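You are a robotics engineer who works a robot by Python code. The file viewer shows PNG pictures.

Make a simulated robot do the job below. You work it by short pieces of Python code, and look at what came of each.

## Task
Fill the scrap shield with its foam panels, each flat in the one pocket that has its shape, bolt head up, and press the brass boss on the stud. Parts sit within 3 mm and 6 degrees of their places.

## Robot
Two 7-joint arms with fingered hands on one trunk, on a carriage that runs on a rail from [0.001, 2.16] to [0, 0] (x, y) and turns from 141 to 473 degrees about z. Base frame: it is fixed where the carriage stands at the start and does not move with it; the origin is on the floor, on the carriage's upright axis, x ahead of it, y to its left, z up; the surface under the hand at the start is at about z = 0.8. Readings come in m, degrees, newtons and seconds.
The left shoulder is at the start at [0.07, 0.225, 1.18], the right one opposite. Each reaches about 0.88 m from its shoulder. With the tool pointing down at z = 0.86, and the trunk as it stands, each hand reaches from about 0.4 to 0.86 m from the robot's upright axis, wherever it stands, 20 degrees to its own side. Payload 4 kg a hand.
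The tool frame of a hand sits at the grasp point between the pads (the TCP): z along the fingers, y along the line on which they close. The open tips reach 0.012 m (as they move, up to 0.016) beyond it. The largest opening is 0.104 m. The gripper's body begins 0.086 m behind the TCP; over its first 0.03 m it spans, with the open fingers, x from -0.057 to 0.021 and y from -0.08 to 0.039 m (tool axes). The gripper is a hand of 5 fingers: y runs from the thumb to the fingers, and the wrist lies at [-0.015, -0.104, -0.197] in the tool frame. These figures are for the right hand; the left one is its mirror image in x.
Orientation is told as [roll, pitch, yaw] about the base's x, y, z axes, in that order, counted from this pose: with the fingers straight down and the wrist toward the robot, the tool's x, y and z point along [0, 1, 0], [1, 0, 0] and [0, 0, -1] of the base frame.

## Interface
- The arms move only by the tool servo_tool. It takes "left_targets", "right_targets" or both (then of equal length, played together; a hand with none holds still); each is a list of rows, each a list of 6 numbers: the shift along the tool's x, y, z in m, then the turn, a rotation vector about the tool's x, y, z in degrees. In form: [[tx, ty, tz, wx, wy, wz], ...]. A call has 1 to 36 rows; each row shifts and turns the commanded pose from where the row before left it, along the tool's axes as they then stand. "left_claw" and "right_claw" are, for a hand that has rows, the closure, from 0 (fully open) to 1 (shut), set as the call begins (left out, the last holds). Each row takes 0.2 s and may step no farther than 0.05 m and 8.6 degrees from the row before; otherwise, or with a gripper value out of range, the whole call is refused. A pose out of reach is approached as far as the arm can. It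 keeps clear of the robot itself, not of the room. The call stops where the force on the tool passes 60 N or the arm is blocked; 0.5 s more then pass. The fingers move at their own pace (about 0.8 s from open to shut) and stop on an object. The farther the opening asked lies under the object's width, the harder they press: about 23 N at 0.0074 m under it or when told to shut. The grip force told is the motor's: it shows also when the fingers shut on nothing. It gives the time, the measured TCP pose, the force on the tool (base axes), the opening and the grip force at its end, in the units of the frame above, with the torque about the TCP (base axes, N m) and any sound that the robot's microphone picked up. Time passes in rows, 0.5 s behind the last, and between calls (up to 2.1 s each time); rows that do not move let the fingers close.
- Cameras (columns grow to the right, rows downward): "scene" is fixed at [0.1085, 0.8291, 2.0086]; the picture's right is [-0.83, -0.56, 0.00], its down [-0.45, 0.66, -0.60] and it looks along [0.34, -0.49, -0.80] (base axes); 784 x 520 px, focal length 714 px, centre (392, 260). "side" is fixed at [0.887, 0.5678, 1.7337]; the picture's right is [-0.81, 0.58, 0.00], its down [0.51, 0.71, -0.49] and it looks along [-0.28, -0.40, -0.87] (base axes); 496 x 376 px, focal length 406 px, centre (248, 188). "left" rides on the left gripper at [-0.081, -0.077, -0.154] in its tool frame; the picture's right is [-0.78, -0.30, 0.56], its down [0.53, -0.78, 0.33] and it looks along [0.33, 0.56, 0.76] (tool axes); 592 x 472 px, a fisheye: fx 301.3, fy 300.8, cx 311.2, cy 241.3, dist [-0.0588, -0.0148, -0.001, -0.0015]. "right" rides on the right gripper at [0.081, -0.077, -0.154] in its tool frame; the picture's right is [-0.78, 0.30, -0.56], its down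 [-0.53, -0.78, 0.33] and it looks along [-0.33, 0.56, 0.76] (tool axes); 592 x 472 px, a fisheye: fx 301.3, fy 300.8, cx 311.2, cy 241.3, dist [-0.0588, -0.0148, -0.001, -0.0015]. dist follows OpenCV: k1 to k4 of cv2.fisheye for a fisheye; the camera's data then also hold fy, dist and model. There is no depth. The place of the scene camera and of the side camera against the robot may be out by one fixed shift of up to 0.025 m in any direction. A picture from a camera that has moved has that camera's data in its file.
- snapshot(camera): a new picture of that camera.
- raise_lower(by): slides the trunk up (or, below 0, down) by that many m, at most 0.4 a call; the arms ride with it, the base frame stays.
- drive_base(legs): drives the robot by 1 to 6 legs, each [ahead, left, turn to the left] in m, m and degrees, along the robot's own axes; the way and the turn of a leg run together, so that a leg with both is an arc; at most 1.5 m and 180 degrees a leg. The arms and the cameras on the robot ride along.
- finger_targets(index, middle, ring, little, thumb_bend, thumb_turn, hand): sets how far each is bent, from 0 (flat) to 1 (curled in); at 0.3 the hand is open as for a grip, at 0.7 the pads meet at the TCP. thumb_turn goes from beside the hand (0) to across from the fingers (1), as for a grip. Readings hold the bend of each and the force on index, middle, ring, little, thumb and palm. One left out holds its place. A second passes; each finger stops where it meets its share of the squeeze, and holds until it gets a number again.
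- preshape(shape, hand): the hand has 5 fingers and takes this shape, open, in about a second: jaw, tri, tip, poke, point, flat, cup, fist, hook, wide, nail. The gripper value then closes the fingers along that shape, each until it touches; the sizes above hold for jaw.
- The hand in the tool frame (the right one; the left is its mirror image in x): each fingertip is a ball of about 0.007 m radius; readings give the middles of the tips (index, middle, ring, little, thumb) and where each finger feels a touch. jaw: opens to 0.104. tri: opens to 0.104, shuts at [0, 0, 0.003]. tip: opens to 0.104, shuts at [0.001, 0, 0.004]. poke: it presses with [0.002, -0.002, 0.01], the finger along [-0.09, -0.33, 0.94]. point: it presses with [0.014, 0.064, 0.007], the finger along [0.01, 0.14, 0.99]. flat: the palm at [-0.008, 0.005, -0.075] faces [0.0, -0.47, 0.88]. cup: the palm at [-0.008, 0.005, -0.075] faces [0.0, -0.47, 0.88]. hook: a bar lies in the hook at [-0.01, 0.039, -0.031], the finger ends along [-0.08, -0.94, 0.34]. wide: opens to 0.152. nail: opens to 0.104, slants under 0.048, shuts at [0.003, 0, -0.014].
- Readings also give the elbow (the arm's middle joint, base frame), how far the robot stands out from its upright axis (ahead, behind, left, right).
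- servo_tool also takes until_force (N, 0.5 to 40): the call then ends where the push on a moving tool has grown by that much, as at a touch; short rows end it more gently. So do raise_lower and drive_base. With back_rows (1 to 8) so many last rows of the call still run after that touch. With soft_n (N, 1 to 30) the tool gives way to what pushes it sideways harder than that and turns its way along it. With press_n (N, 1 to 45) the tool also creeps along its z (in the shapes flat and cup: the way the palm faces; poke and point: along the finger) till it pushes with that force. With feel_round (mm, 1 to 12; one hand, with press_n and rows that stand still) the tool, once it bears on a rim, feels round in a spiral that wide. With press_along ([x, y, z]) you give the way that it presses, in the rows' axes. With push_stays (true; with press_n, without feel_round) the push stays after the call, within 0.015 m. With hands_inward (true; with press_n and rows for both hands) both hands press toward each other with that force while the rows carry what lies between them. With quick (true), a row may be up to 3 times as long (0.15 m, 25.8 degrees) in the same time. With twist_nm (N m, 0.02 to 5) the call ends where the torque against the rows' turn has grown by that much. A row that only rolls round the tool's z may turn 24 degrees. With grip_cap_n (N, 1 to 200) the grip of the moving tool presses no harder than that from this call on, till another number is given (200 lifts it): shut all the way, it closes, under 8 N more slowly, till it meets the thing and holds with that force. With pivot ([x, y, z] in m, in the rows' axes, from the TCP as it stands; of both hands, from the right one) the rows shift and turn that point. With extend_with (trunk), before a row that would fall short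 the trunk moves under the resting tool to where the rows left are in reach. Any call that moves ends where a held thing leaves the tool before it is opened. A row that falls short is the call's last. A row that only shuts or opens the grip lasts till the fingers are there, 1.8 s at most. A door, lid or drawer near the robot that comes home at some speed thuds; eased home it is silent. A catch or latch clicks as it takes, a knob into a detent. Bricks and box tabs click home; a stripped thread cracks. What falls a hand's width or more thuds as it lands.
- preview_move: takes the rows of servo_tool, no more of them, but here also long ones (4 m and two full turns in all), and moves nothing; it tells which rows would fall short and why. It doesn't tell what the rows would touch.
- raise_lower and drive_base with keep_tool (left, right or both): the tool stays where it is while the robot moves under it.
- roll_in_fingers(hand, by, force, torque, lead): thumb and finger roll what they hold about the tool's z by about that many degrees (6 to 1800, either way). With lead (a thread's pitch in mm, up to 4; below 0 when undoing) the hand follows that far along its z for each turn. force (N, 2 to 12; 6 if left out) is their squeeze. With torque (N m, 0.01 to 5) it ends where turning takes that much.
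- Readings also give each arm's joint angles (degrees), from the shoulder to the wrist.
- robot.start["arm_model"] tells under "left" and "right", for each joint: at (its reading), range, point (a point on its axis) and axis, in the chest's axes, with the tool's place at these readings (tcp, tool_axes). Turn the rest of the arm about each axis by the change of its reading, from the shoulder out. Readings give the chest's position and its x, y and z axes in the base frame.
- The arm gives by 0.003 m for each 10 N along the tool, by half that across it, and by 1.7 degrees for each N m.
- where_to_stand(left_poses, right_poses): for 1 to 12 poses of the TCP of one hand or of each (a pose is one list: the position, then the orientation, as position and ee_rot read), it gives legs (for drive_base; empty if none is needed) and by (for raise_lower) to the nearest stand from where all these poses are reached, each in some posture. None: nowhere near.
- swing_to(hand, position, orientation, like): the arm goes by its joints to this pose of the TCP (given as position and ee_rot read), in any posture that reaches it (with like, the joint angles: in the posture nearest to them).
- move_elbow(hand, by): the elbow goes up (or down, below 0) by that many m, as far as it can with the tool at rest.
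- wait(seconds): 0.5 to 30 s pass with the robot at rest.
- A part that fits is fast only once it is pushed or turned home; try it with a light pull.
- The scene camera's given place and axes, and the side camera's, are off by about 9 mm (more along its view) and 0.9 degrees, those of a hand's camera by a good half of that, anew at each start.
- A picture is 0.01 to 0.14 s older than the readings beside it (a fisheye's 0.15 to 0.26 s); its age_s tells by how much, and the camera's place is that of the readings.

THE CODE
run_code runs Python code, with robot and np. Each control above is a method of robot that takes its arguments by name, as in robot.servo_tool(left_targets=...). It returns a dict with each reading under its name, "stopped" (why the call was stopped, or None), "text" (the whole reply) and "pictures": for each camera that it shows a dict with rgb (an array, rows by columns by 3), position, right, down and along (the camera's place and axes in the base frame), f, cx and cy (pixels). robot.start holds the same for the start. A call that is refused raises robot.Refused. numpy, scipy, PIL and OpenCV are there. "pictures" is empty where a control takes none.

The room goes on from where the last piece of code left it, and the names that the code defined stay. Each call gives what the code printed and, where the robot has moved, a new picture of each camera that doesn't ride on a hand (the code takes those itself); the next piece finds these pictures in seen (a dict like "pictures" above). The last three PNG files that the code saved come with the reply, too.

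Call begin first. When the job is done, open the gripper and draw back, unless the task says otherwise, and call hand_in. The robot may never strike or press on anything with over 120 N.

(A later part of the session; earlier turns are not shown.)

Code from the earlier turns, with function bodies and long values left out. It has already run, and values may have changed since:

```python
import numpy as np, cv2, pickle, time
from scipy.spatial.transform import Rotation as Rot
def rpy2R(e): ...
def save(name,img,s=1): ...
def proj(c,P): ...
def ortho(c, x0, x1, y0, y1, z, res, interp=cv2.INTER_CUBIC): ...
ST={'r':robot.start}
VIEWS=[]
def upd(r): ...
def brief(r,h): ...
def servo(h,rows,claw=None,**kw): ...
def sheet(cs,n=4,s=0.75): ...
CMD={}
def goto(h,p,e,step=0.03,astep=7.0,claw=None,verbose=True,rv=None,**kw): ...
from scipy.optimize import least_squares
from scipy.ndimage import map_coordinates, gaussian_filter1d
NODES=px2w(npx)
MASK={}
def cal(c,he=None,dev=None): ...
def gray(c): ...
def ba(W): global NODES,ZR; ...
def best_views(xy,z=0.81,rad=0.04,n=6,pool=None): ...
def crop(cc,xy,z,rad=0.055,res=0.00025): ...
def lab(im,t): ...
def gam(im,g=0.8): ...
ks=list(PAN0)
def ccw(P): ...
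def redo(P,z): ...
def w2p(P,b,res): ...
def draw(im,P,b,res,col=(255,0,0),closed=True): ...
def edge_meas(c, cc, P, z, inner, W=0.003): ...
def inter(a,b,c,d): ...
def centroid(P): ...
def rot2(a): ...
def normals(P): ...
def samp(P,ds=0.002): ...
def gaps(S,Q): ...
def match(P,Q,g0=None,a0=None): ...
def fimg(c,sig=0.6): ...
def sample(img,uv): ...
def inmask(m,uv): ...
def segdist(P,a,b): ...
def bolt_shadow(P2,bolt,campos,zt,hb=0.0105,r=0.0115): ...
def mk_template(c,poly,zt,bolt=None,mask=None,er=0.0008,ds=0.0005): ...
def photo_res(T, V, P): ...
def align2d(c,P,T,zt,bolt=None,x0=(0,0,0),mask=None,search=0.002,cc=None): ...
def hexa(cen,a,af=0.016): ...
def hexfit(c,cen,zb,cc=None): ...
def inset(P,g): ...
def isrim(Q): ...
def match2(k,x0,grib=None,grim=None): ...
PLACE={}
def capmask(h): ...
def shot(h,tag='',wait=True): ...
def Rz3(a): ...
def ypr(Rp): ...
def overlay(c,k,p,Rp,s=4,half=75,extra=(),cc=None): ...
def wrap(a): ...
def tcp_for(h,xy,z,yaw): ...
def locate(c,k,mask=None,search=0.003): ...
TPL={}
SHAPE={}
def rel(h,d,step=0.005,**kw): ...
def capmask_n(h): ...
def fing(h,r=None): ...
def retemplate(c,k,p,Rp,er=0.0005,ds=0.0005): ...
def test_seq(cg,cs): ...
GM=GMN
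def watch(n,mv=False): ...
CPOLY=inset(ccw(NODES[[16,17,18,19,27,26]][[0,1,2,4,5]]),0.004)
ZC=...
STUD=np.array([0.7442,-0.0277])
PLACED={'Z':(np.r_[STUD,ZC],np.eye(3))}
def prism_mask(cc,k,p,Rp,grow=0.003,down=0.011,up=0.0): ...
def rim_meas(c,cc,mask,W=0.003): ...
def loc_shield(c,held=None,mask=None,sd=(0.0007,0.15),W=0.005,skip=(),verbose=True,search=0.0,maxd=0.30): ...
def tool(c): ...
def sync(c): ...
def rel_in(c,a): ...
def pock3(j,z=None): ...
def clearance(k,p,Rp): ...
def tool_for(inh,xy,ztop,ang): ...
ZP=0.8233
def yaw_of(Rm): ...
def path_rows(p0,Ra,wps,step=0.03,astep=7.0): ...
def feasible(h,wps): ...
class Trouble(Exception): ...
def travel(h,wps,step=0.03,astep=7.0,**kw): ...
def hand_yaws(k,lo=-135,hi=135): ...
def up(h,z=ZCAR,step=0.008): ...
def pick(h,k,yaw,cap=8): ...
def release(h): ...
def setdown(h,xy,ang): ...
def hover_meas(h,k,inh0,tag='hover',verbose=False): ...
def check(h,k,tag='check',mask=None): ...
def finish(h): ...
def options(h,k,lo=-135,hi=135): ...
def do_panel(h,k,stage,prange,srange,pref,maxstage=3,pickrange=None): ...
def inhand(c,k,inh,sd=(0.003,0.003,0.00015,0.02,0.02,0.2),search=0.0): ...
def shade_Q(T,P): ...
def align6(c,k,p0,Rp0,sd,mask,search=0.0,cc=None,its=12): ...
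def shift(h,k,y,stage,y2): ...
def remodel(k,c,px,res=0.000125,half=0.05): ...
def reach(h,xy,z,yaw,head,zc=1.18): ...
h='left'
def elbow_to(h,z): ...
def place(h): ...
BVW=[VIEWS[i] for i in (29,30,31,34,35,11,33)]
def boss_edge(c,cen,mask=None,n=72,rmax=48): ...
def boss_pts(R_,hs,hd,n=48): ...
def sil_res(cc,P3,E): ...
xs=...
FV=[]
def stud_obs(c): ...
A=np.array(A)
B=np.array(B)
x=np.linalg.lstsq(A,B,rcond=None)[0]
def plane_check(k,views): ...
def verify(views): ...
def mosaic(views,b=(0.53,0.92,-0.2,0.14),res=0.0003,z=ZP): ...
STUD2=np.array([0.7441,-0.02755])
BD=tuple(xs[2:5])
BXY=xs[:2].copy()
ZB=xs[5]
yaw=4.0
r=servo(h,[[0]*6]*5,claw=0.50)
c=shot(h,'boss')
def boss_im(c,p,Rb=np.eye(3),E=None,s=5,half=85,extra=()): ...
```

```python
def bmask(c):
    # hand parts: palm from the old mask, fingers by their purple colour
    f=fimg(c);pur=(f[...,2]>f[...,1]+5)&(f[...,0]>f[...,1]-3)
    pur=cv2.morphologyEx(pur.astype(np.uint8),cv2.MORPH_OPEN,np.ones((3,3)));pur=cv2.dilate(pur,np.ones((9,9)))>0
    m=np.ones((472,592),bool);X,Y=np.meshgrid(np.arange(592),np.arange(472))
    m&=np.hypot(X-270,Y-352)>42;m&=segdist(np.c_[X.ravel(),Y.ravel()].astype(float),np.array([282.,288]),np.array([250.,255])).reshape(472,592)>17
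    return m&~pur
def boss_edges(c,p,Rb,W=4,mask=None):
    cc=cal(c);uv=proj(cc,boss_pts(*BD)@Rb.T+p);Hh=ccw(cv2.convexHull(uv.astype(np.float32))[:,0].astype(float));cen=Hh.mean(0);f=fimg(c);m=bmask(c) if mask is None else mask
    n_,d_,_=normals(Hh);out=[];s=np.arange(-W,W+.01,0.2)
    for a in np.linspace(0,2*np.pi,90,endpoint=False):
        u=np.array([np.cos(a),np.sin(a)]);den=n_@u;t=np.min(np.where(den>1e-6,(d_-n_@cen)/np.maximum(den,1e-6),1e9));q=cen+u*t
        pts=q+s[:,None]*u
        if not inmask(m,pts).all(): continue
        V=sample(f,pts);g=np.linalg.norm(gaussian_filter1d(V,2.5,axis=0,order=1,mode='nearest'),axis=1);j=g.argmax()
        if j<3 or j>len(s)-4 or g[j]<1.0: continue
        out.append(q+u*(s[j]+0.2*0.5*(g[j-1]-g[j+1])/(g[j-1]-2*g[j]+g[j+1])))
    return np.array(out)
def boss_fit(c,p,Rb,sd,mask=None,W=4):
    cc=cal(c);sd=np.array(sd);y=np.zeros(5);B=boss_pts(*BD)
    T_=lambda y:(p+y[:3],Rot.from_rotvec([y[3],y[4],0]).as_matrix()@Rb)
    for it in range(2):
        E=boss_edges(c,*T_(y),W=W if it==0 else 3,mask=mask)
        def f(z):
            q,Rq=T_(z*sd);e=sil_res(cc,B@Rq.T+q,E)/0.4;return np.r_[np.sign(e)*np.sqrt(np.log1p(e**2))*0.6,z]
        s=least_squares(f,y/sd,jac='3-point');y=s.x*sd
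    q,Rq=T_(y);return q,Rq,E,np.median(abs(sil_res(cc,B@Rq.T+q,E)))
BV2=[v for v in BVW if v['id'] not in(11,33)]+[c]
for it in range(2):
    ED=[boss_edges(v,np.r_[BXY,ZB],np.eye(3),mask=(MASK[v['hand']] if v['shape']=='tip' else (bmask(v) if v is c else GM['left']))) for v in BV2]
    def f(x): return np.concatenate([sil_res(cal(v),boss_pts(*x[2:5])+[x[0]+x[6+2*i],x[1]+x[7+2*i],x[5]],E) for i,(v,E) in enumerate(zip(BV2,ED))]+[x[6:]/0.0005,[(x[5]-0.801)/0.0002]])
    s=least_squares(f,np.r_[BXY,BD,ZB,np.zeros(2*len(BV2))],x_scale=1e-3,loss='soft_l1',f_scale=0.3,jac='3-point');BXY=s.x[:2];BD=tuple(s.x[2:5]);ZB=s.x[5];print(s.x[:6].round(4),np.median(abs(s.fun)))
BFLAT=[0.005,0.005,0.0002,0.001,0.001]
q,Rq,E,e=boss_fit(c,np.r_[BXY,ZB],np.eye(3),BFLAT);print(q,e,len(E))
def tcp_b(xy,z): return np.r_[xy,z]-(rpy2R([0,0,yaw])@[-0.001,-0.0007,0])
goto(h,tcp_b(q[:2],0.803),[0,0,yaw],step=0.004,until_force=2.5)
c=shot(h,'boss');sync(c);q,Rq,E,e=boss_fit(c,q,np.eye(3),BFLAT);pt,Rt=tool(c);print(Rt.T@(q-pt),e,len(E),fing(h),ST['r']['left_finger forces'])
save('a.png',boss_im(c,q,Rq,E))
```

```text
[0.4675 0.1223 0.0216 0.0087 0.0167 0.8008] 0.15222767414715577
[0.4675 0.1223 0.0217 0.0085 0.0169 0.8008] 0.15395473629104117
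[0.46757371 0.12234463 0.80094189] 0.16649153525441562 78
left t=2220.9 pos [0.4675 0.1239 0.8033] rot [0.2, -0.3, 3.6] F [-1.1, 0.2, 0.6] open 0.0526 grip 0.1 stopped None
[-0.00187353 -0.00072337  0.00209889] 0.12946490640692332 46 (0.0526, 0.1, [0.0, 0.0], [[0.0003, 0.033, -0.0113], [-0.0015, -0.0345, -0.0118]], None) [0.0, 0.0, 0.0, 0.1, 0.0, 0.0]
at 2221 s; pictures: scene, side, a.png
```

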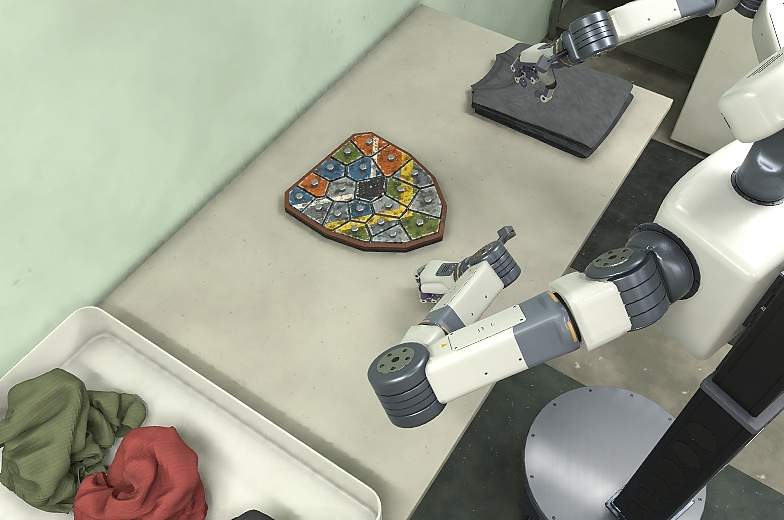

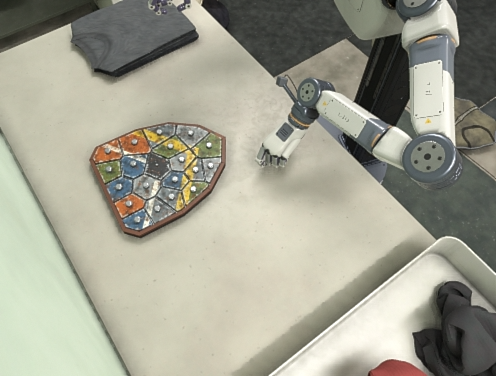

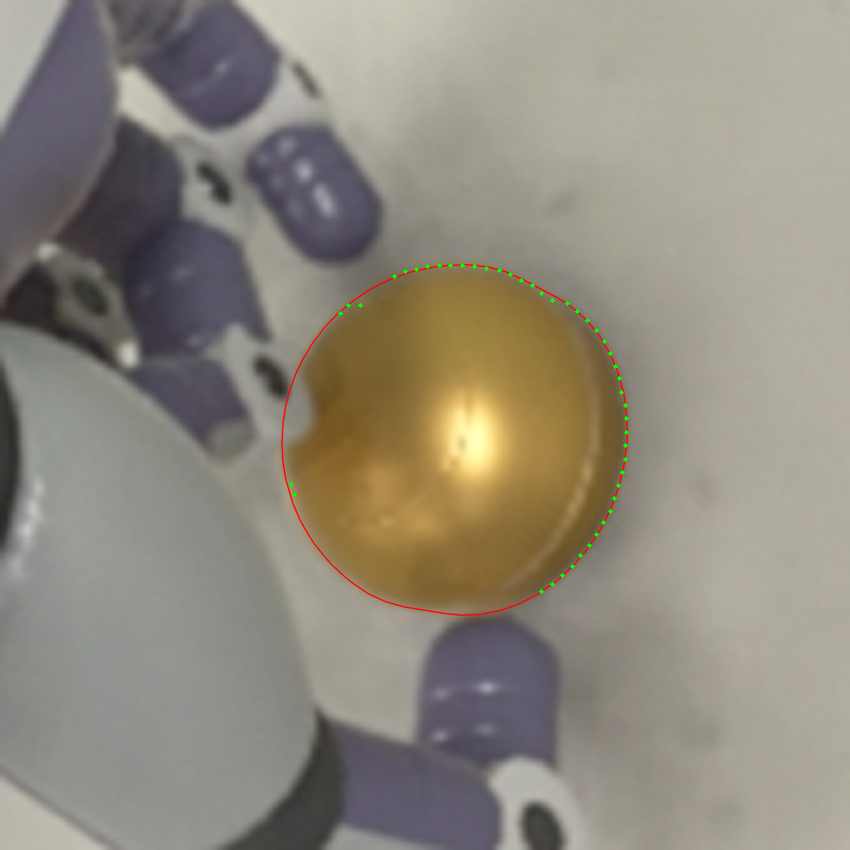

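```python
goto(h,tcp_b(q[:2],0.801),[0,0,yaw],step=0.002,claw=0.535)
r=goto(h,tcp_b(q[:2],0.791),[0,0,yaw],step=0.001,until_force=2.0);print(fing(h),r['left_finger forces'],r.get('left_touch'))
c=shot(h,'boss');sync(c);q,Rq,E,e=boss_fit(c,q,np.eye(3),BFLAT);pt,Rt=tool(c);print(Rt.T@(q-pt),e,len(E));im0=boss_im(c,q,Rq,E,s=3)
r=servo(h,[[0]*6]*6,claw=1.0,grip_cap_n=10,press_n=2);brief(r,h);print(fing(h),r['left_finger forces'])
c=shot(h,'bossgrip');sync(c);q,Rq,E,e=boss_fit(c,q,np.eye(3),BFLAT);pt,Rt=tool(c);BIN0=(Rt.T@(q-pt),Rt.T@Rq);print(BIN0[0],e,len(E));im1=boss_im(c,q,Rq,E,s=3);CG=c
rel(h,[0,0,0.01],step=0.003)
def boss_held(c,inh=None,sd=(0.002,0.002,0.0003,0.03,0.03)):
    inh=inh or BIN0;pt,Rt=tool(c);q,Rq,E,e=boss_fit(c,pt+Rt@inh[0],Rt@inh[1],sd);return q,Rq,E,e,(Rt.T@(q-pt),Rt.T@Rq)
c=shot(h,'bossheld');sync(c);q,Rq,E,e,inh=boss_held(c);print(inh[0],np.round(ypr(Rq),1),e,len(E),fing(h))
save('a.png',np.hstack([im0,im1,boss_im(c,q,Rq,E,s=3)]))
```

```text
left t=2222.3 pos [0.4672 0.1235 0.8014] rot [-0.1, 0.2, 4.0] F [0.6, -0.3, 0.2] open 0.0428 grip 0.0 stopped None
left t=2223.8 pos [0.4688 0.123  0.8001] rot [-0.1, 0.2, 4.0] F [0.2, 0.0, 1.0] open 0.0485 grip 0.0 stopped stopped in row 5 (left hand): the force on the tool changed by as much as was asked; the commanded pose now lies on the row's line, as far along as the tool got
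(0.0485, 0.0, [0.0, 0.0], [[-0.0007, 0.0307, -0.0152], [-0.0007, -0.0322, -0.0139]], [None, None]) [0.0, 0.7, 0.0, 0.0, 0.0, 0.0] [None, [0.0083, 0.002, -0.0243], None, None, None]
[-0.00108585 -0.00019778 -0.00095652] 0.10975167233669936 41
left t=2226.4 pos [0.4683 0.1228 0.8002] rot [-0.1, 0.2, 4.0] F [0.1, 0.3, 0.8] open 0.0358 grip 9.5 stopped None
(0.0358, 9.5, [8.8, 8.9], [[-0.0018, 0.0249, -0.0145], [-0.0006, -0.0267, -0.0144]], [[-0.0007, 0.0206, -0.013], [0.0012, -0.0214, -0.0096]]) [8.8, 0.0, 0.0, 0.0, 8.9, 0.1]
[-0.00119929 -0.00052819 -0.00085458] 0.07949668408230082 37
left t=2228.1 pos [0.467  0.1223 0.8094] rot [-0.1, 0.2, 4.0] F [0.5, 0.5, -0.9] open 0.0354 grip 10.1 stopped None
[-0.00122114 -0.00063008 -0.00082244] [-0.   0.2  0.2] 0.09384942646812533 37 (0.0354, 9.9, [8.6, 8.7], [[-0.0018, 0.0249, -0.0145], [-0.0025, -0.0265, -0.0156]], [[-0.0015, 0.0203, -0.0129], [0.0002, -0.0205, -0.0094]])
at 2229 s; pictures: scene, side, a.png
```

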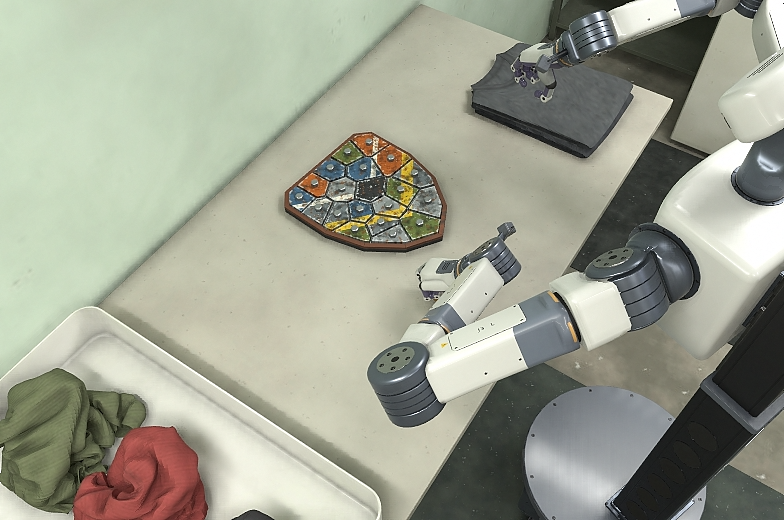

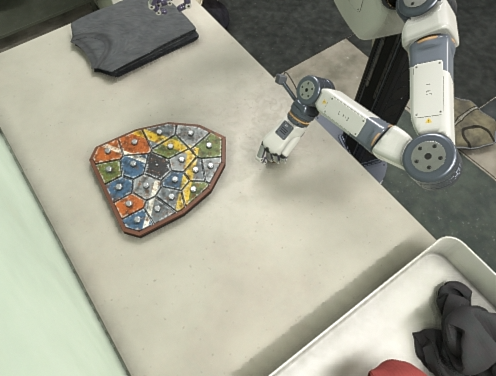

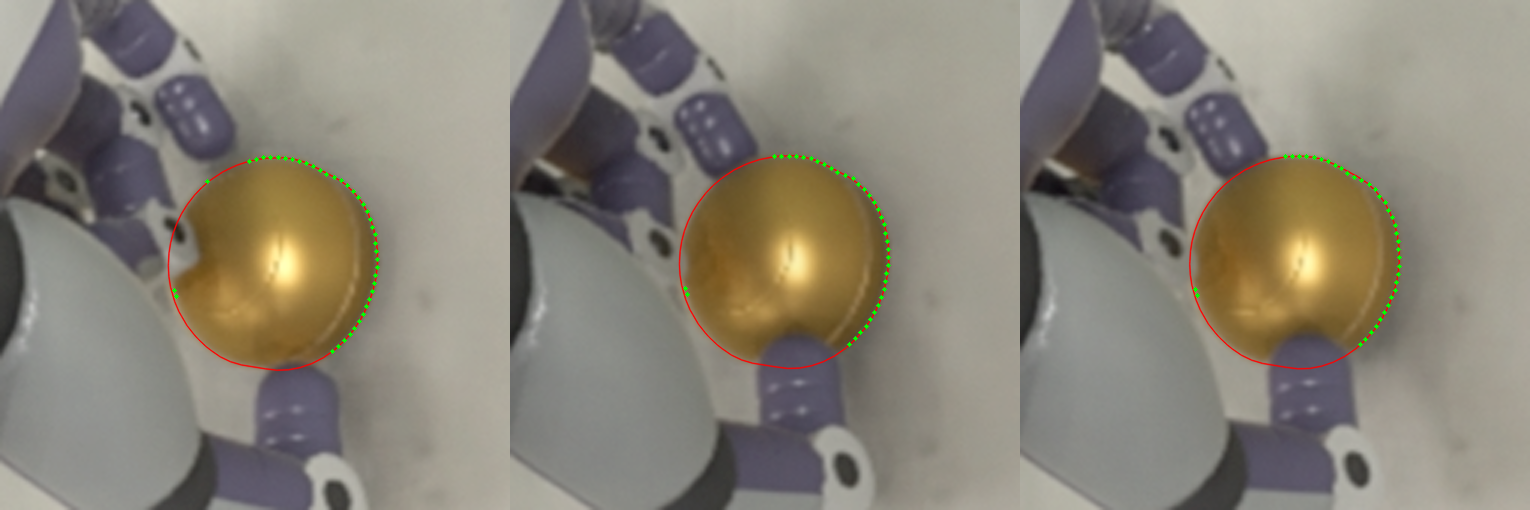

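```python
rel(h,[0,0,-0.004],step=0.002)
for i in range(4):
    upd(robot.wait(seconds=4))
    rel(h,[0.03*(-1)**i,0,0],step=0.015,verbose=False)
    c=shot(h,'bossheld');sync(c);q,Rq,E,e,inh=boss_held(c);print(ST['r']['time'],(inh[0]*1000).round(2),np.round(ypr(Rq),1),round(e,2),len(E),fing(h),ST['r']['left_ft_force'])
save('a.png',np.hstack([boss_im(CG,tool(CG)[0]+tool(CG)[1]@BIN0[0],s=4),boss_im(c,q,Rq,E,s=4)]))
```

```text
left t=2229.5 pos [0.469  0.1211 0.8048] rot [-0.1, 0.2, 4.0] F [-0.3, 0.1, -0.5] open 0.0354 grip 10.1 stopped None
2234.8 [-1.25 -0.68 -0.81] [-0.   0.   0.4] 0.11 38 (0.0354, 9.9, [8.5, 8.6], [[-0.0018, 0.0249, -0.0145], [-0.0025, -0.0265, -0.0156]], [[-0.0015, 0.0203, -0.0132], [0.0003, -0.0215, -0.0091]]) [0.5, 0.4, -1.0]
2240.3 [-1.16 -0.17 -0.83] [0.  0.2 0.6] 0.12 36 (0.0352, 10.2, [9.4, 9.4], [[-0.001, 0.0244, -0.0133], [-0.0014, -0.0263, -0.0151]], [[-0.0009, 0.0213, -0.0122], [0.0009, -0.0211, -0.0089]]) [-0.2, -0.1, -0.3]
2245.7 [-1.17 -0.18 -0.83] [0.1 0.3 0.6] 0.08 36 (0.0352, 9.9, [9.4, 9.4], [[-0.001, 0.0244, -0.0133], [-0.0014, -0.0263, -0.0151]], [[-0.0011, 0.0204, -0.0118], [0.001, -0.0209, -0.0092]]) [0.6, 0.2, -0.2]
2251.2 [-1.65 -0.48 -0.83] [-0.   0.1  0. ] 0.12 38 (0.0354, 10.2, [9.2, 9.2], [[-0.0015, 0.0249, -0.0141], [-0.0022, -0.027, -0.0144]], [[-0.0023, 0.0203, -0.0113], [-0.0009, -0.0212, -0.0089]]) [0.1, 0.5, 0.2]
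at 2251 s; pictures: scene, side, a.png
```

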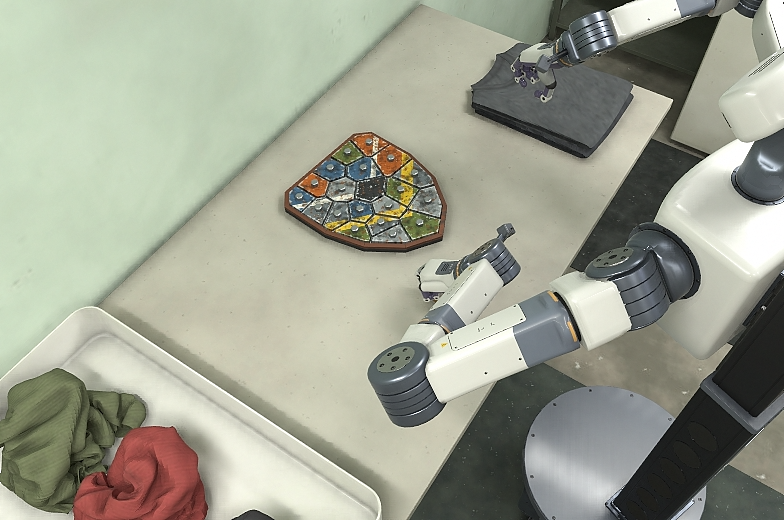

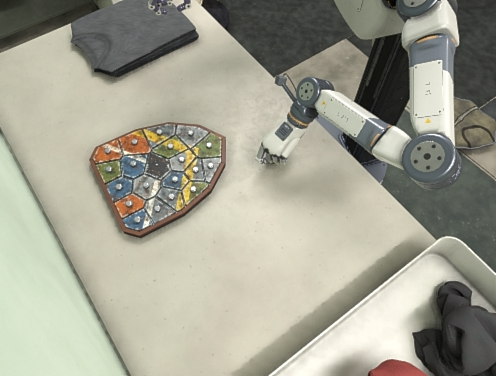

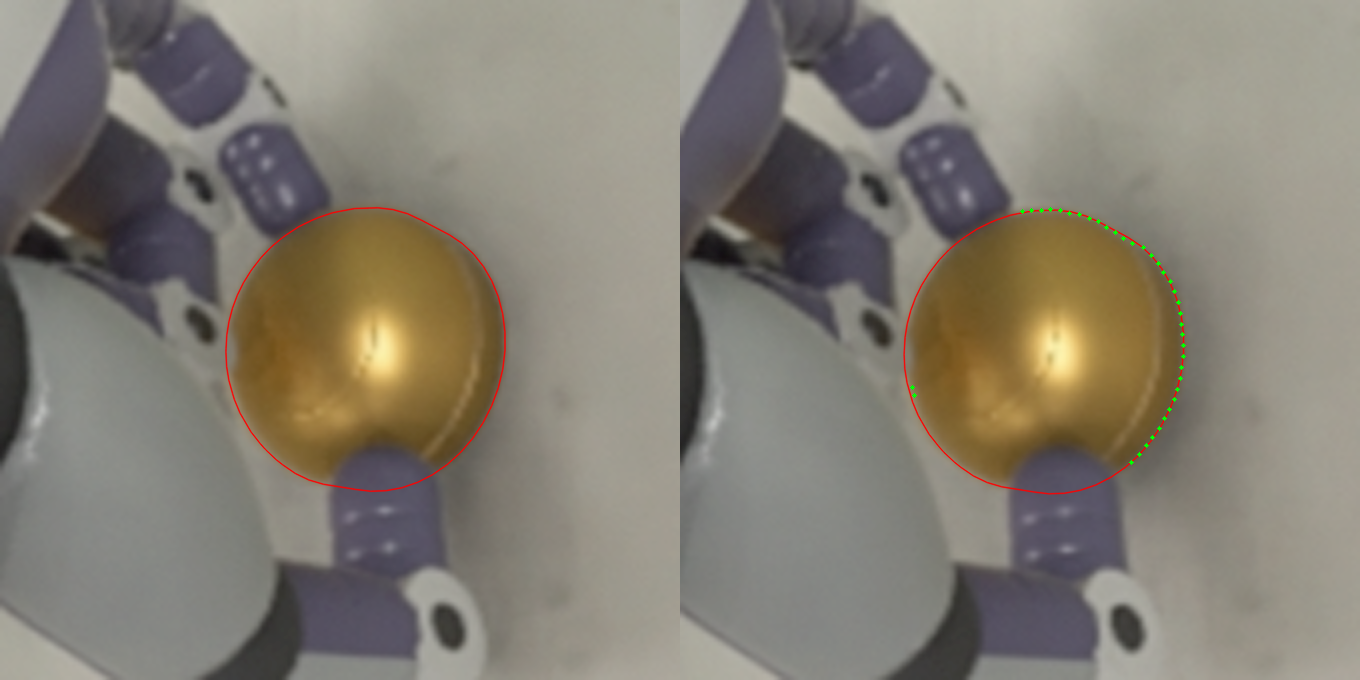

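```python
def boss_tool(inh,xy,zb):
    Rt=rpy2R([0,0,yaw]);return np.r_[xy,zb]-Rt@inh[0],Rt
up(h,0.855,step=0.008)
p,Rt=boss_tool(inh,STUD2,0.856);travel(h,[(p,Rt)],step=0.015)
p,Rt=boss_tool(inh,STUD2,0.842);travel(h,[(p,Rt)],step=0.005)
def shield_mask(c,q,Rq):
    m=np.zeros((472,592),np.uint8);uv=proj(cal(c),boss_pts(*BD)@Rq.T+q);cv2.fillConvexPoly(m,cv2.convexHull(np.round(uv).astype(np.int32)),1)
    cv2.line(m,(326,345),(335,385),1,50);cv2.line(m,(335,385),(280,375),1,56);cv2.line(m,(303,258),(272,205),1,40)
    return GM['left']&(cv2.dilate(m,np.ones((9,9),np.uint8))==0)
def boss_hover(tag='bosshover',inh_=None):
    c=shot(h,tag);q,Rq,E,e,inh=boss_held(c,inh_);loc_shield(c,mask=shield_mask(c,q,Rq),verbose=True);sync(c)
    pt,Rt=tool(c);q=pt+Rt@inh[0];Rq=Rt@inh[1]
    print(' inh',(inh[0]*1000).round(2),'tilt',np.round(ypr(Rq)[1:],1),'e %.2f n %d'%(e,len(E)),'off',((q[:2]-STUD2)*1000).round(2),'zb %.4f'%q[2],'F',ST['r']['left_ft_force'])
    return c,q,Rq,E,inh
c,q,Rq,E,inh=boss_hover()
m=shield_mask(c,q,Rq)
save('a.png',np.hstack([boss_im(c,q,Rq,E,s=4,half=100,extra=[np.r_[STUD2,0.833]]),boss_im(dict(c,rgb=(c['rgb']*(0.5+0.5*m[...,None])).astype(np.uint8)),q,Rq,s=4,half=100)]))
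```

```text
loc: ribs 0 rim 51 lm GDFHNIJKOQS mad [None, 0.11, 0.07] dev [-0.1   0.54 -0.08  0.02  0.03  0.15]
 inh [-2.15 -0.2  -0.85] tilt [ 0.  -0.8] e 0.14 n 35 off [0.76 1.47] zb 0.8432 F [-0.8, 0.4, -0.6]
at 2260 s; pictures: scene, side, a.png
```

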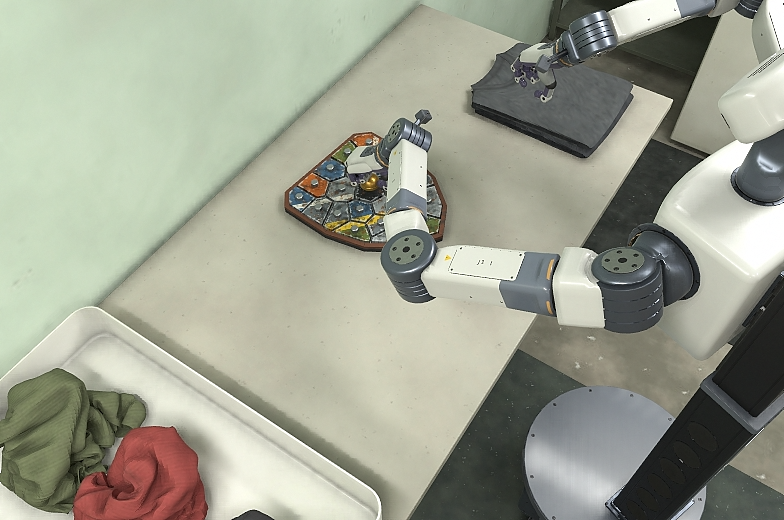

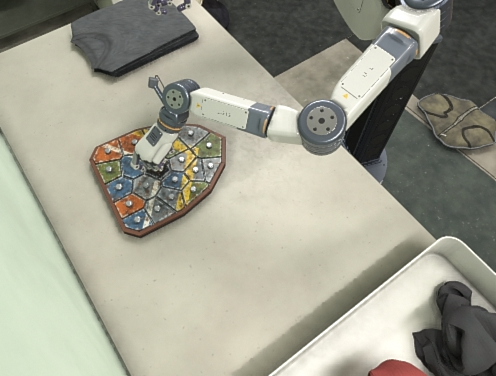

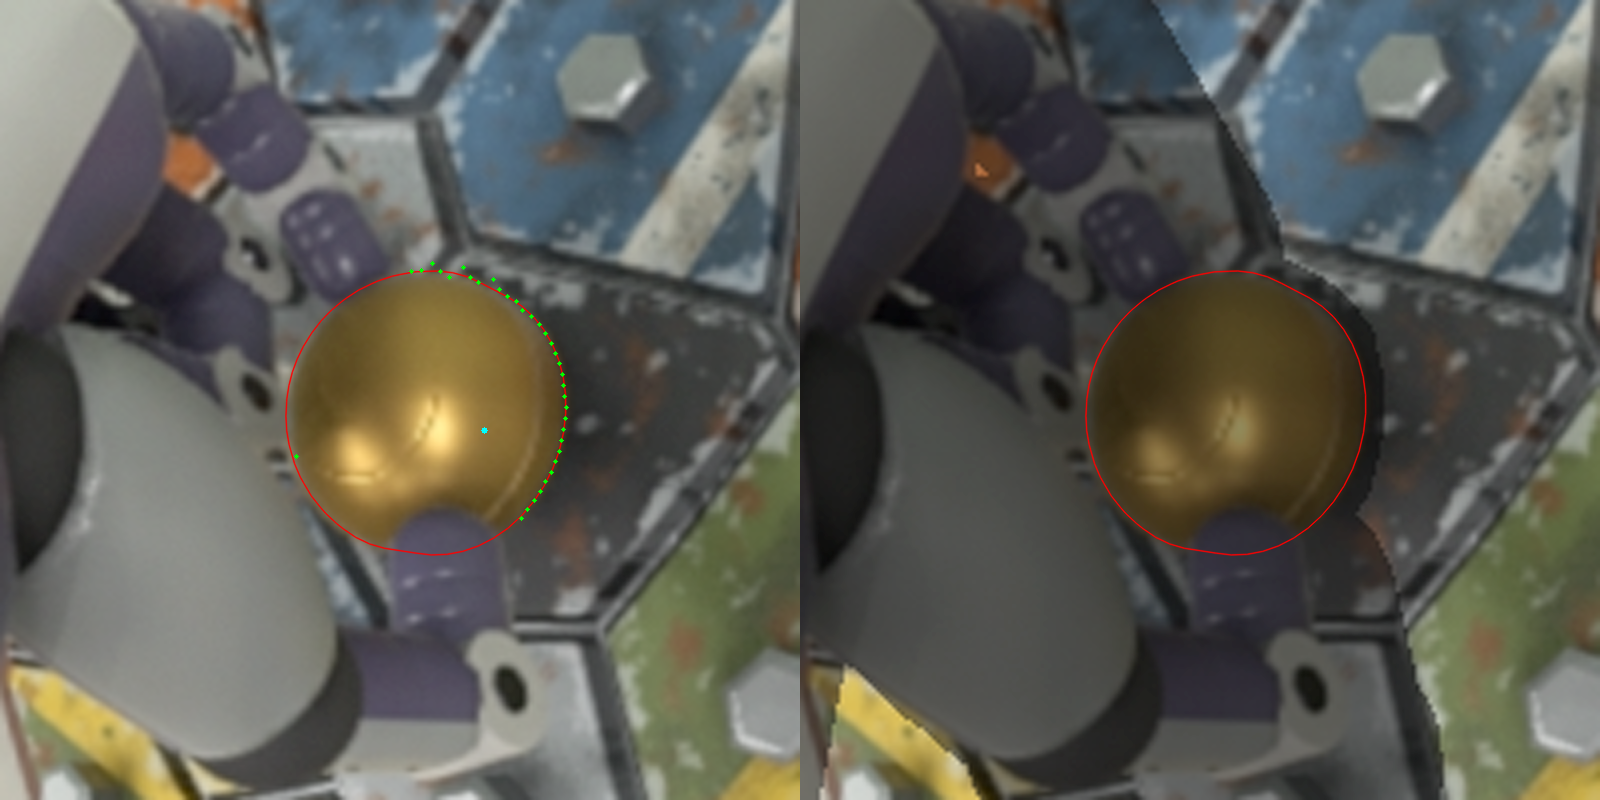

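```python
def biased(inh): return (inh[0]+np.array([0.0002,0,0]),inh[1])
for i in range(5):
    p,Rt=boss_tool(biased(inh),STUD2,0.8375);goto(h,p,Rt,step=0.002,verbose=False)
    c,q,Rq,E,inh=boss_hover()
    pt,Rt=tool(c);off=(pt+Rt@biased(inh)[0])[:2]-STUD2
    if np.linalg.norm(off)<0.0004:break
p,Rt=boss_tool(biased(inh),STUD2,0.822);r=goto(h,p,Rt,step=0.0008,until_force=3.0);print([l for l in r['text'].split('\n') if ':' not in l or 'sound' in l or 'heard' in l],fing(h))
c,q,Rq,E,inh=boss_hover()
save('a.png',boss_im(c,q,Rq,E,s=4,half=100,extra=[np.r_[STUD2,0.833]]))
```

```text
loc: ribs 0 rim 52 lm GDFHNIJKOQS mad [None, 0.12, 0.08] dev [0.25 0.72 0.22 0.04 0.09 0.19]
 inh [-2.04 -0.32 -0.84] tilt [ 0.7 -0.2] e 0.11 n 36 off [-0.3  -0.55] zb 0.8377 F [0.1, 0.4, -0.8]
 loc: ribs 0 rim 52 lm GDFHNIJKOQS mad [None, 0.1, 0.07] dev [-0.3   0.72 -0.23  0.01  0.06  0.14]
 inh [-2.08 -0.35 -0.84] tilt [-0.2 -0.1] e 0.10 n 36 off [ 0.34 -0.42] zb 0.8376 F [-0.5, -0.3, -0.5]
left t=2267.0 pos [ 0.7444 -0.0273  0.8239] rot [0.3, -0.1, 3.7] F [0.0, -0.2, -0.6] open 0.0355 grip 10.1 stopped stopped in row 19 (left hand): the force on the tool changed by as much as was asked; the commanded pose now lies on the row's line, as far along as the tool got
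['heard: snap'] (0.0355, 10.1, [11.1, 10.7], [[-0.0016, 0.0247, -0.0136], [-0.0015, -0.0265, -0.0156]], [[-0.0022, 0.0215, -0.012], [0.0015, -0.0203, -0.0088]])
 loc: ribs 0 rim 50 lm GEDFHNIJKOQS mad [None, 0.09, 0.09] dev [-0.29  0.79  0.57  0.01  0.08  0.14]
 inh [-1.36  0.22 -0.91] tilt [-0. -1.] e 0.18 n 35 off [ 0.48 -0.44] zb 0.8255 F [0.8, 0.3, 0.1]
at 2267 s; pictures: scene, side, a.png
```

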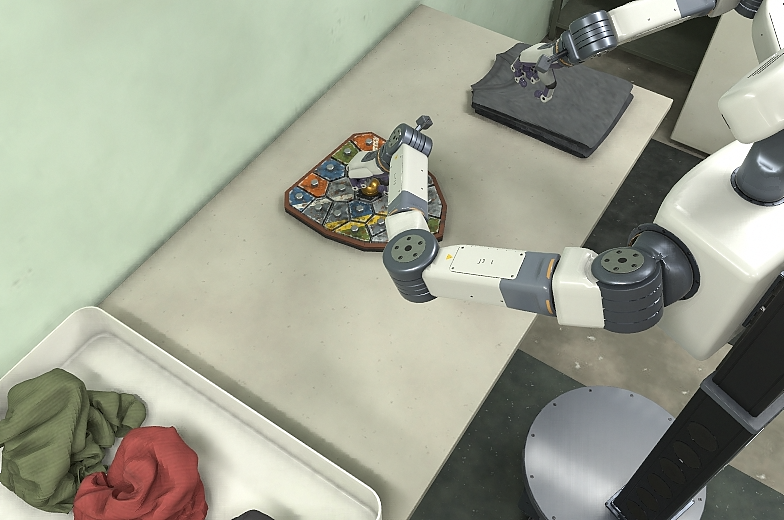

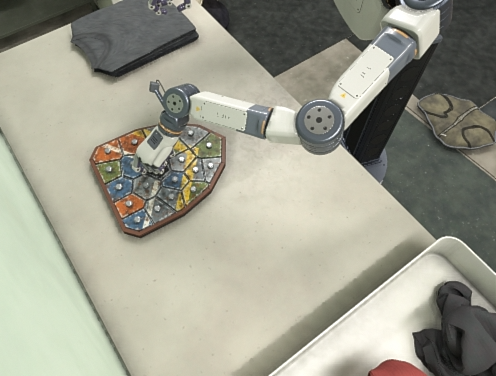

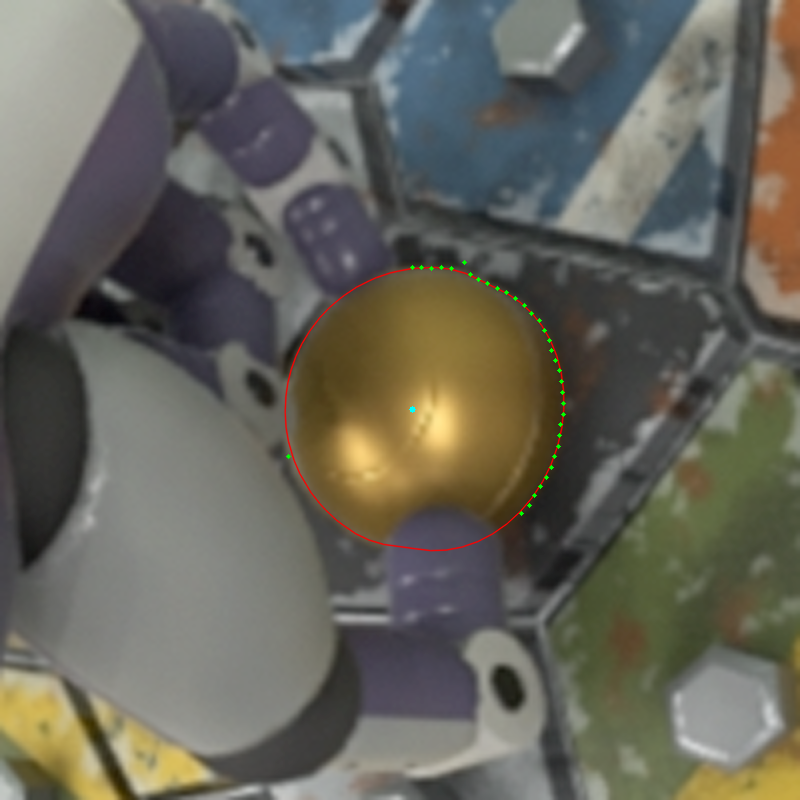

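```python
def sounds(r): return [l for l in r['text'].split('\n') if 'heard' in l]
r=servo(h,[[0]*6]*12,press_n=10);brief(r,h);print(sounds(r),fing(h),r['left_finger forces'],[l for l in r['text'].split('\n')][-2:])
c,q,Rq,E,inh=boss_hover(inh_=inh)
im0=boss_im(c,q,Rq,E,s=4,half=100)
for i in range(10):
    rel(h,[0,0,0.0006],verbose=False);r=upd(robot.wait(seconds=1.0));print(r['left_position'][2],r['left_ft_force'],sounds(r),r['left_opening'])
    if r['left_ft_force'][2]<-1.8:break
c,q,Rq,E,inh=boss_hover(inh_=inh)
save('a.png',np.hstack([im0,boss_im(c,q,Rq,E,s=4,half=100)]))
```

```text
left t=2270.0 pos [ 0.7441 -0.0281  0.823 ] rot [0.0, -0.2, 3.7] F [-1.2, 1.2, 8.2] open 0.036 grip 10.2 stopped None
[] (0.036, 10.2, [12.7, 12.9], [[-0.0016, 0.0247, -0.0136], [-0.0015, -0.0265, -0.0156]], [[-0.0023, 0.0206, -0.0123], [0.0008, -0.0212, -0.0095]]) [12.7, 0.1, 0.1, 0.0, 12.9, 0.1] ['chest position: [-0.0024, 0.0011, 1.1747]', 'chest axes: [[0.9418, -0.3362, 0.0015], [0.3362, 0.9418, 0.0003], [-0.0016, 0.0002, 1.0]]']
 loc: ribs 0 rim 51 lm EDFHNIJKOQS mad [None, 0.1, 0.09] dev [0.38 1.02 0.88 0.06 0.03 0.15]
 inh [-1.07  0.66 -0.97] tilt [-0.4 -1.8] e 0.24 n 36 off [ 0.88 -0.13] zb 0.8246 F [-0.4, 1.6, 8.7]
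0.8228 [1.0, 0.4, 8.1] [] 0.0365
0.8228 [-0.5, 0.4, 7.6] [] 0.0365
0.8229 [0.5, -0.6, 6.8] [] 0.0365
0.823 [1.4, -0.1, 4.3] [] 0.0363
0.823 [1.2, -0.5, 4.9] [] 0.0363
0.823 [2.0, 0.1, 5.4] [] 0.0363
0.8231 [1.5, -0.2, 4.6] [] 0.0364
0.8233 [0.4, -1.5, 3.4] [] 0.0363
0.8233 [1.3, -1.4, 3.3] [] 0.0363
0.8234 [1.7, -1.4, 2.0] [] 0.0361
 loc: ribs 0 rim 51 lm GEDFHNIJKOQS mad [None, 0.09, 0.09] dev [ 0.18  0.73 -0.17  0.03  0.08  0.14]
 inh [-1.36  0.58 -1.02] tilt [-0.4 -2.2] e 0.20 n 35 off [ 0.62 -0.32] zb 0.8253 F [1.4, -1.3, 1.0]
at 2285 s; pictures: scene, side, a.png
```

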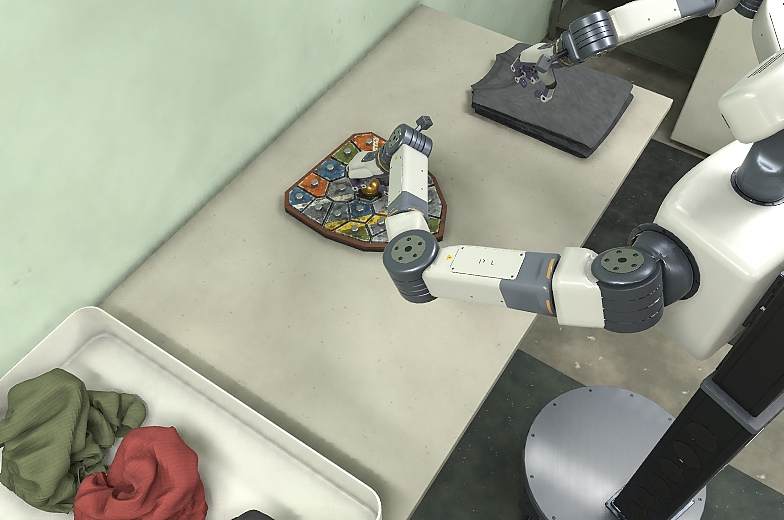

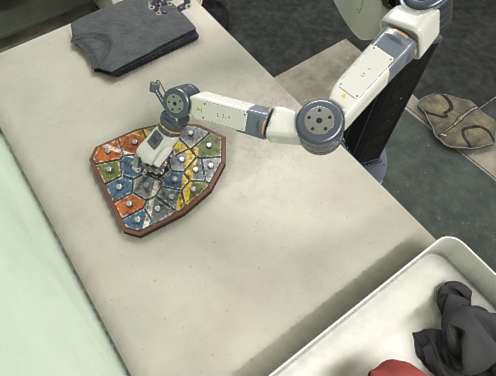

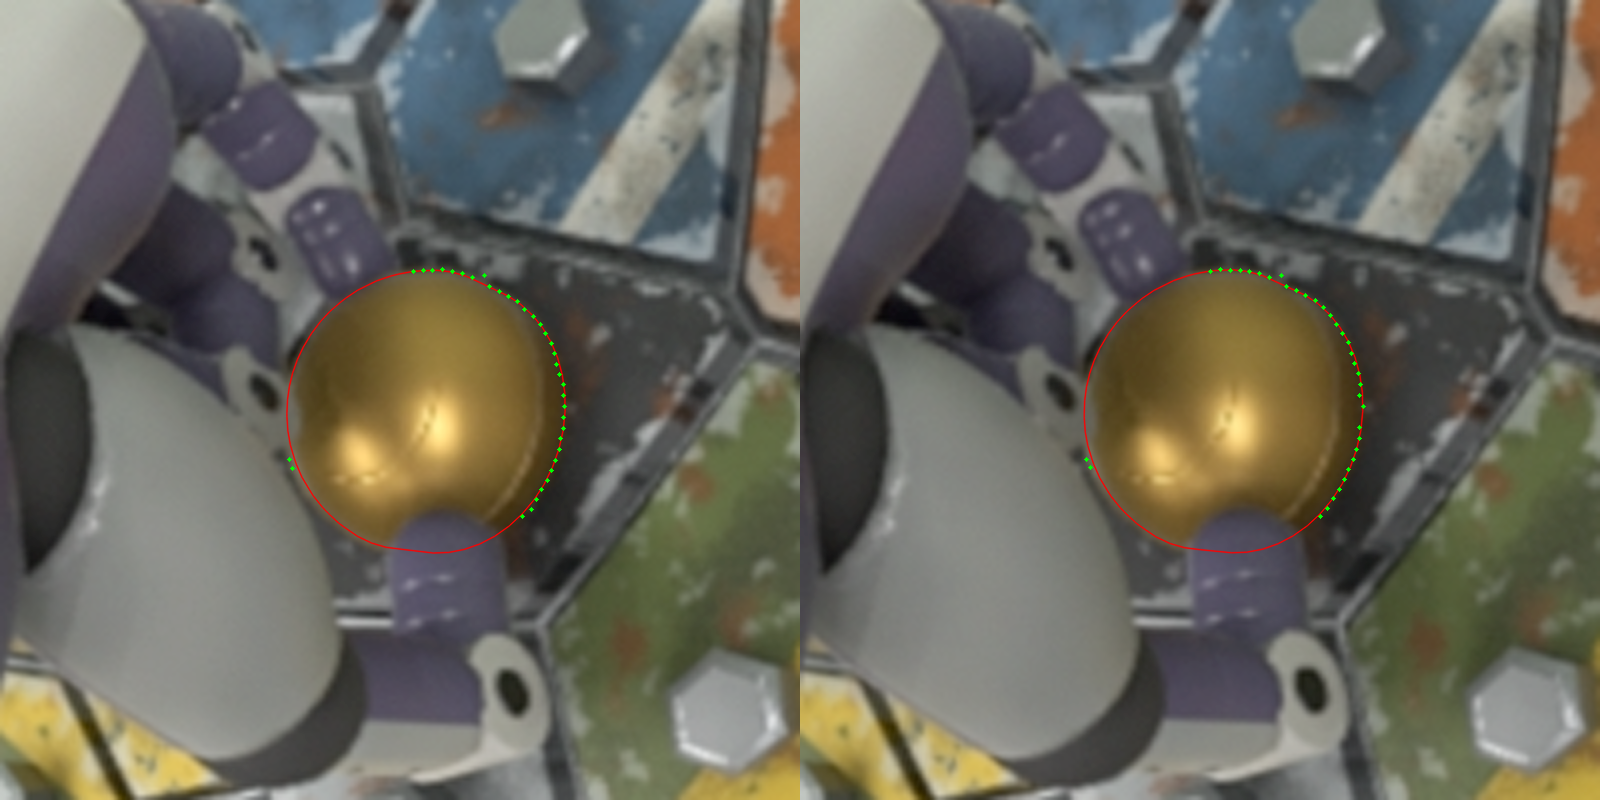

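```python
for i in range(8):
    rel(h,[0,0,0.0007],verbose=False);r=upd(robot.wait(seconds=1.5));print(r['left_position'][2],r['left_ft_force'],sounds(r),r['left_opening'])
    if r['left_ft_force'][2]<-2.0:break
c,q,Rq,E,inh=boss_hover(inh_=inh)
save('a.png',boss_im(c,q,Rq,E,s=4,half=100))
```

```text
0.8234 [2.1, -3.0, 1.4] [] 0.0358
0.8244 [1.2, -0.5, 0.6] [] 0.0355
0.8247 [-0.7, -1.2, -2.2] [] 0.0354
 loc: ribs 0 rim 51 lm GEDFHNIJKOQS mad [None, 0.12, 0.09] dev [-0.24  0.18  0.38  0.03  0.1   0.18]
 inh [-1.1   0.34 -1.06] tilt [-0.6 -2.6] e 0.17 n 35 off [ 0.53 -0.49] zb 0.8258 F [0.2, -0.7, -1.7]
at 2291 s; pictures: scene, side, a.png
```

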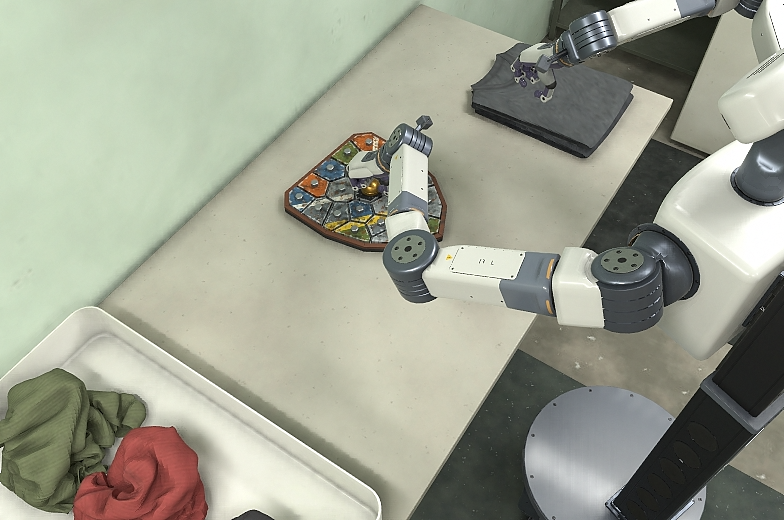

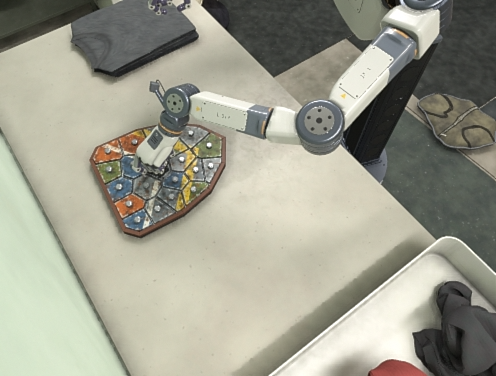

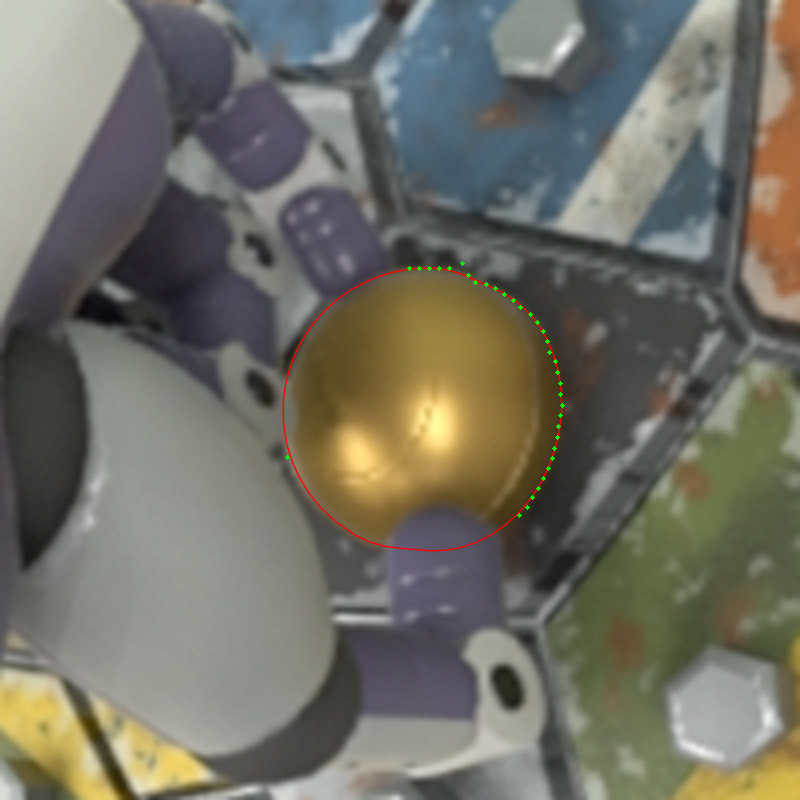

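```python
r=rel(h,[0,0,-0.005],step=0.0007,until_force=6);print(sounds(r))
rel(h,[0,0,0.0008],verbose=False)
r=servo(h,[[0]*6]*4,claw=0.56);print(sounds(r),fing(h),r['left_finger forces'],r['left_ft_force'])
r=rel(h,[0,0,0.06],step=0.005);print(sounds(r))
servo(h,[[0]*6]*3,claw=0.75)
c=shot(h,'x');sync(c);travel(h,[([CMD[h][0][0],CMD[h][0][1],0.895],yaw)])
FV2=[];PLZ=PLACED['Z']
for p,y in(([0.66,0.06,0.885],0),([0.70,0.13,0.885],0),([0.78,0.13,0.885],0),([0.81,0.05,0.885],0),([0.78,-0.04,0.885],0),([0.70,-0.04,0.885],0),([0.72,-0.02,0.885],30),([0.74,0.06,0.885],40),([0.72,0.06,0.885],-30)):
    ok,t=feasible(h,[(p,y)])
    if not ok: print('skip',p,t);continue
    travel(h,[(p,y)]);c=shot(h,'final');loc_shield(c,mask=shield_mask(c,np.r_[STUD2,ZC],np.eye(3)),skip=('Z',),verbose=False);sync(c);FV2.append(c)
ED=[];VV=[]
for v in FV2:
    E=boss_edges(v,np.r_[STUD2,ZC],np.eye(3),mask=GM['left'],W=3)
    if len(E)>25: ED.append(E);VV.append(v)
B_=boss_pts(*BD)
s=least_squares(lambda x:np.concatenate([sil_res(cal(v),B_@Rot.from_rotvec([x[3],x[4],0]).as_matrix().T+x[:3],E) for v,E in zip(VV,ED)]),np.r_[STUD2,ZC,0,0],x_scale=[1e-3]*3+[0.03]*2,loss='cauchy',f_scale=0.3,jac='3-point')
print('boss off',((s.x[:2]-STUD2)*1000).round(2),'base z',s.x[2].round(4),'tilt',np.degrees(s.x[3:]).round(1),np.median(abs(s.fun)),len(VV))
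save('a.png',gam(mosaic(FV2)))
save('b.png',sheet([boss_im(v,np.r_[STUD2,ZC],s=4,half=55) for v in VV[:8]],4,1))
```

```text
left t=2293.2 pos [ 0.7451 -0.0276  0.8244] rot [0.3, -0.2, 3.7] F [-1.3, -0.5, 2.2] open 0.0357 grip 9.9 stopped stopped in row 8 (left hand): the force on the tool changed by as much as was asked; the commanded pose now lies on the row's line, as far along as the tool got
[]
[] (0.0456, 0.2, [0.0, 0.0], [[-0.0003, 0.0295, -0.014], [-0.0013, -0.0309, -0.0145]], None) [0.0, 0.0, 0.1, 0.0, 0.0, 0.1] [0.0, 0.2, 0.7]
left t=2298.0 pos [ 0.7441 -0.0267  0.8834] rot [0.3, -0.1, 3.7] F [-0.1, 0.5, 0.5] open 0.0456 grip 0.1 stopped None
[]
boss off [ 0.6  -0.06] base z 0.8263 tilt [ 1.1 -4.4] 0.35126240391870667 9
at 2318 s; pictures: scene, side, a.png, b.png
```

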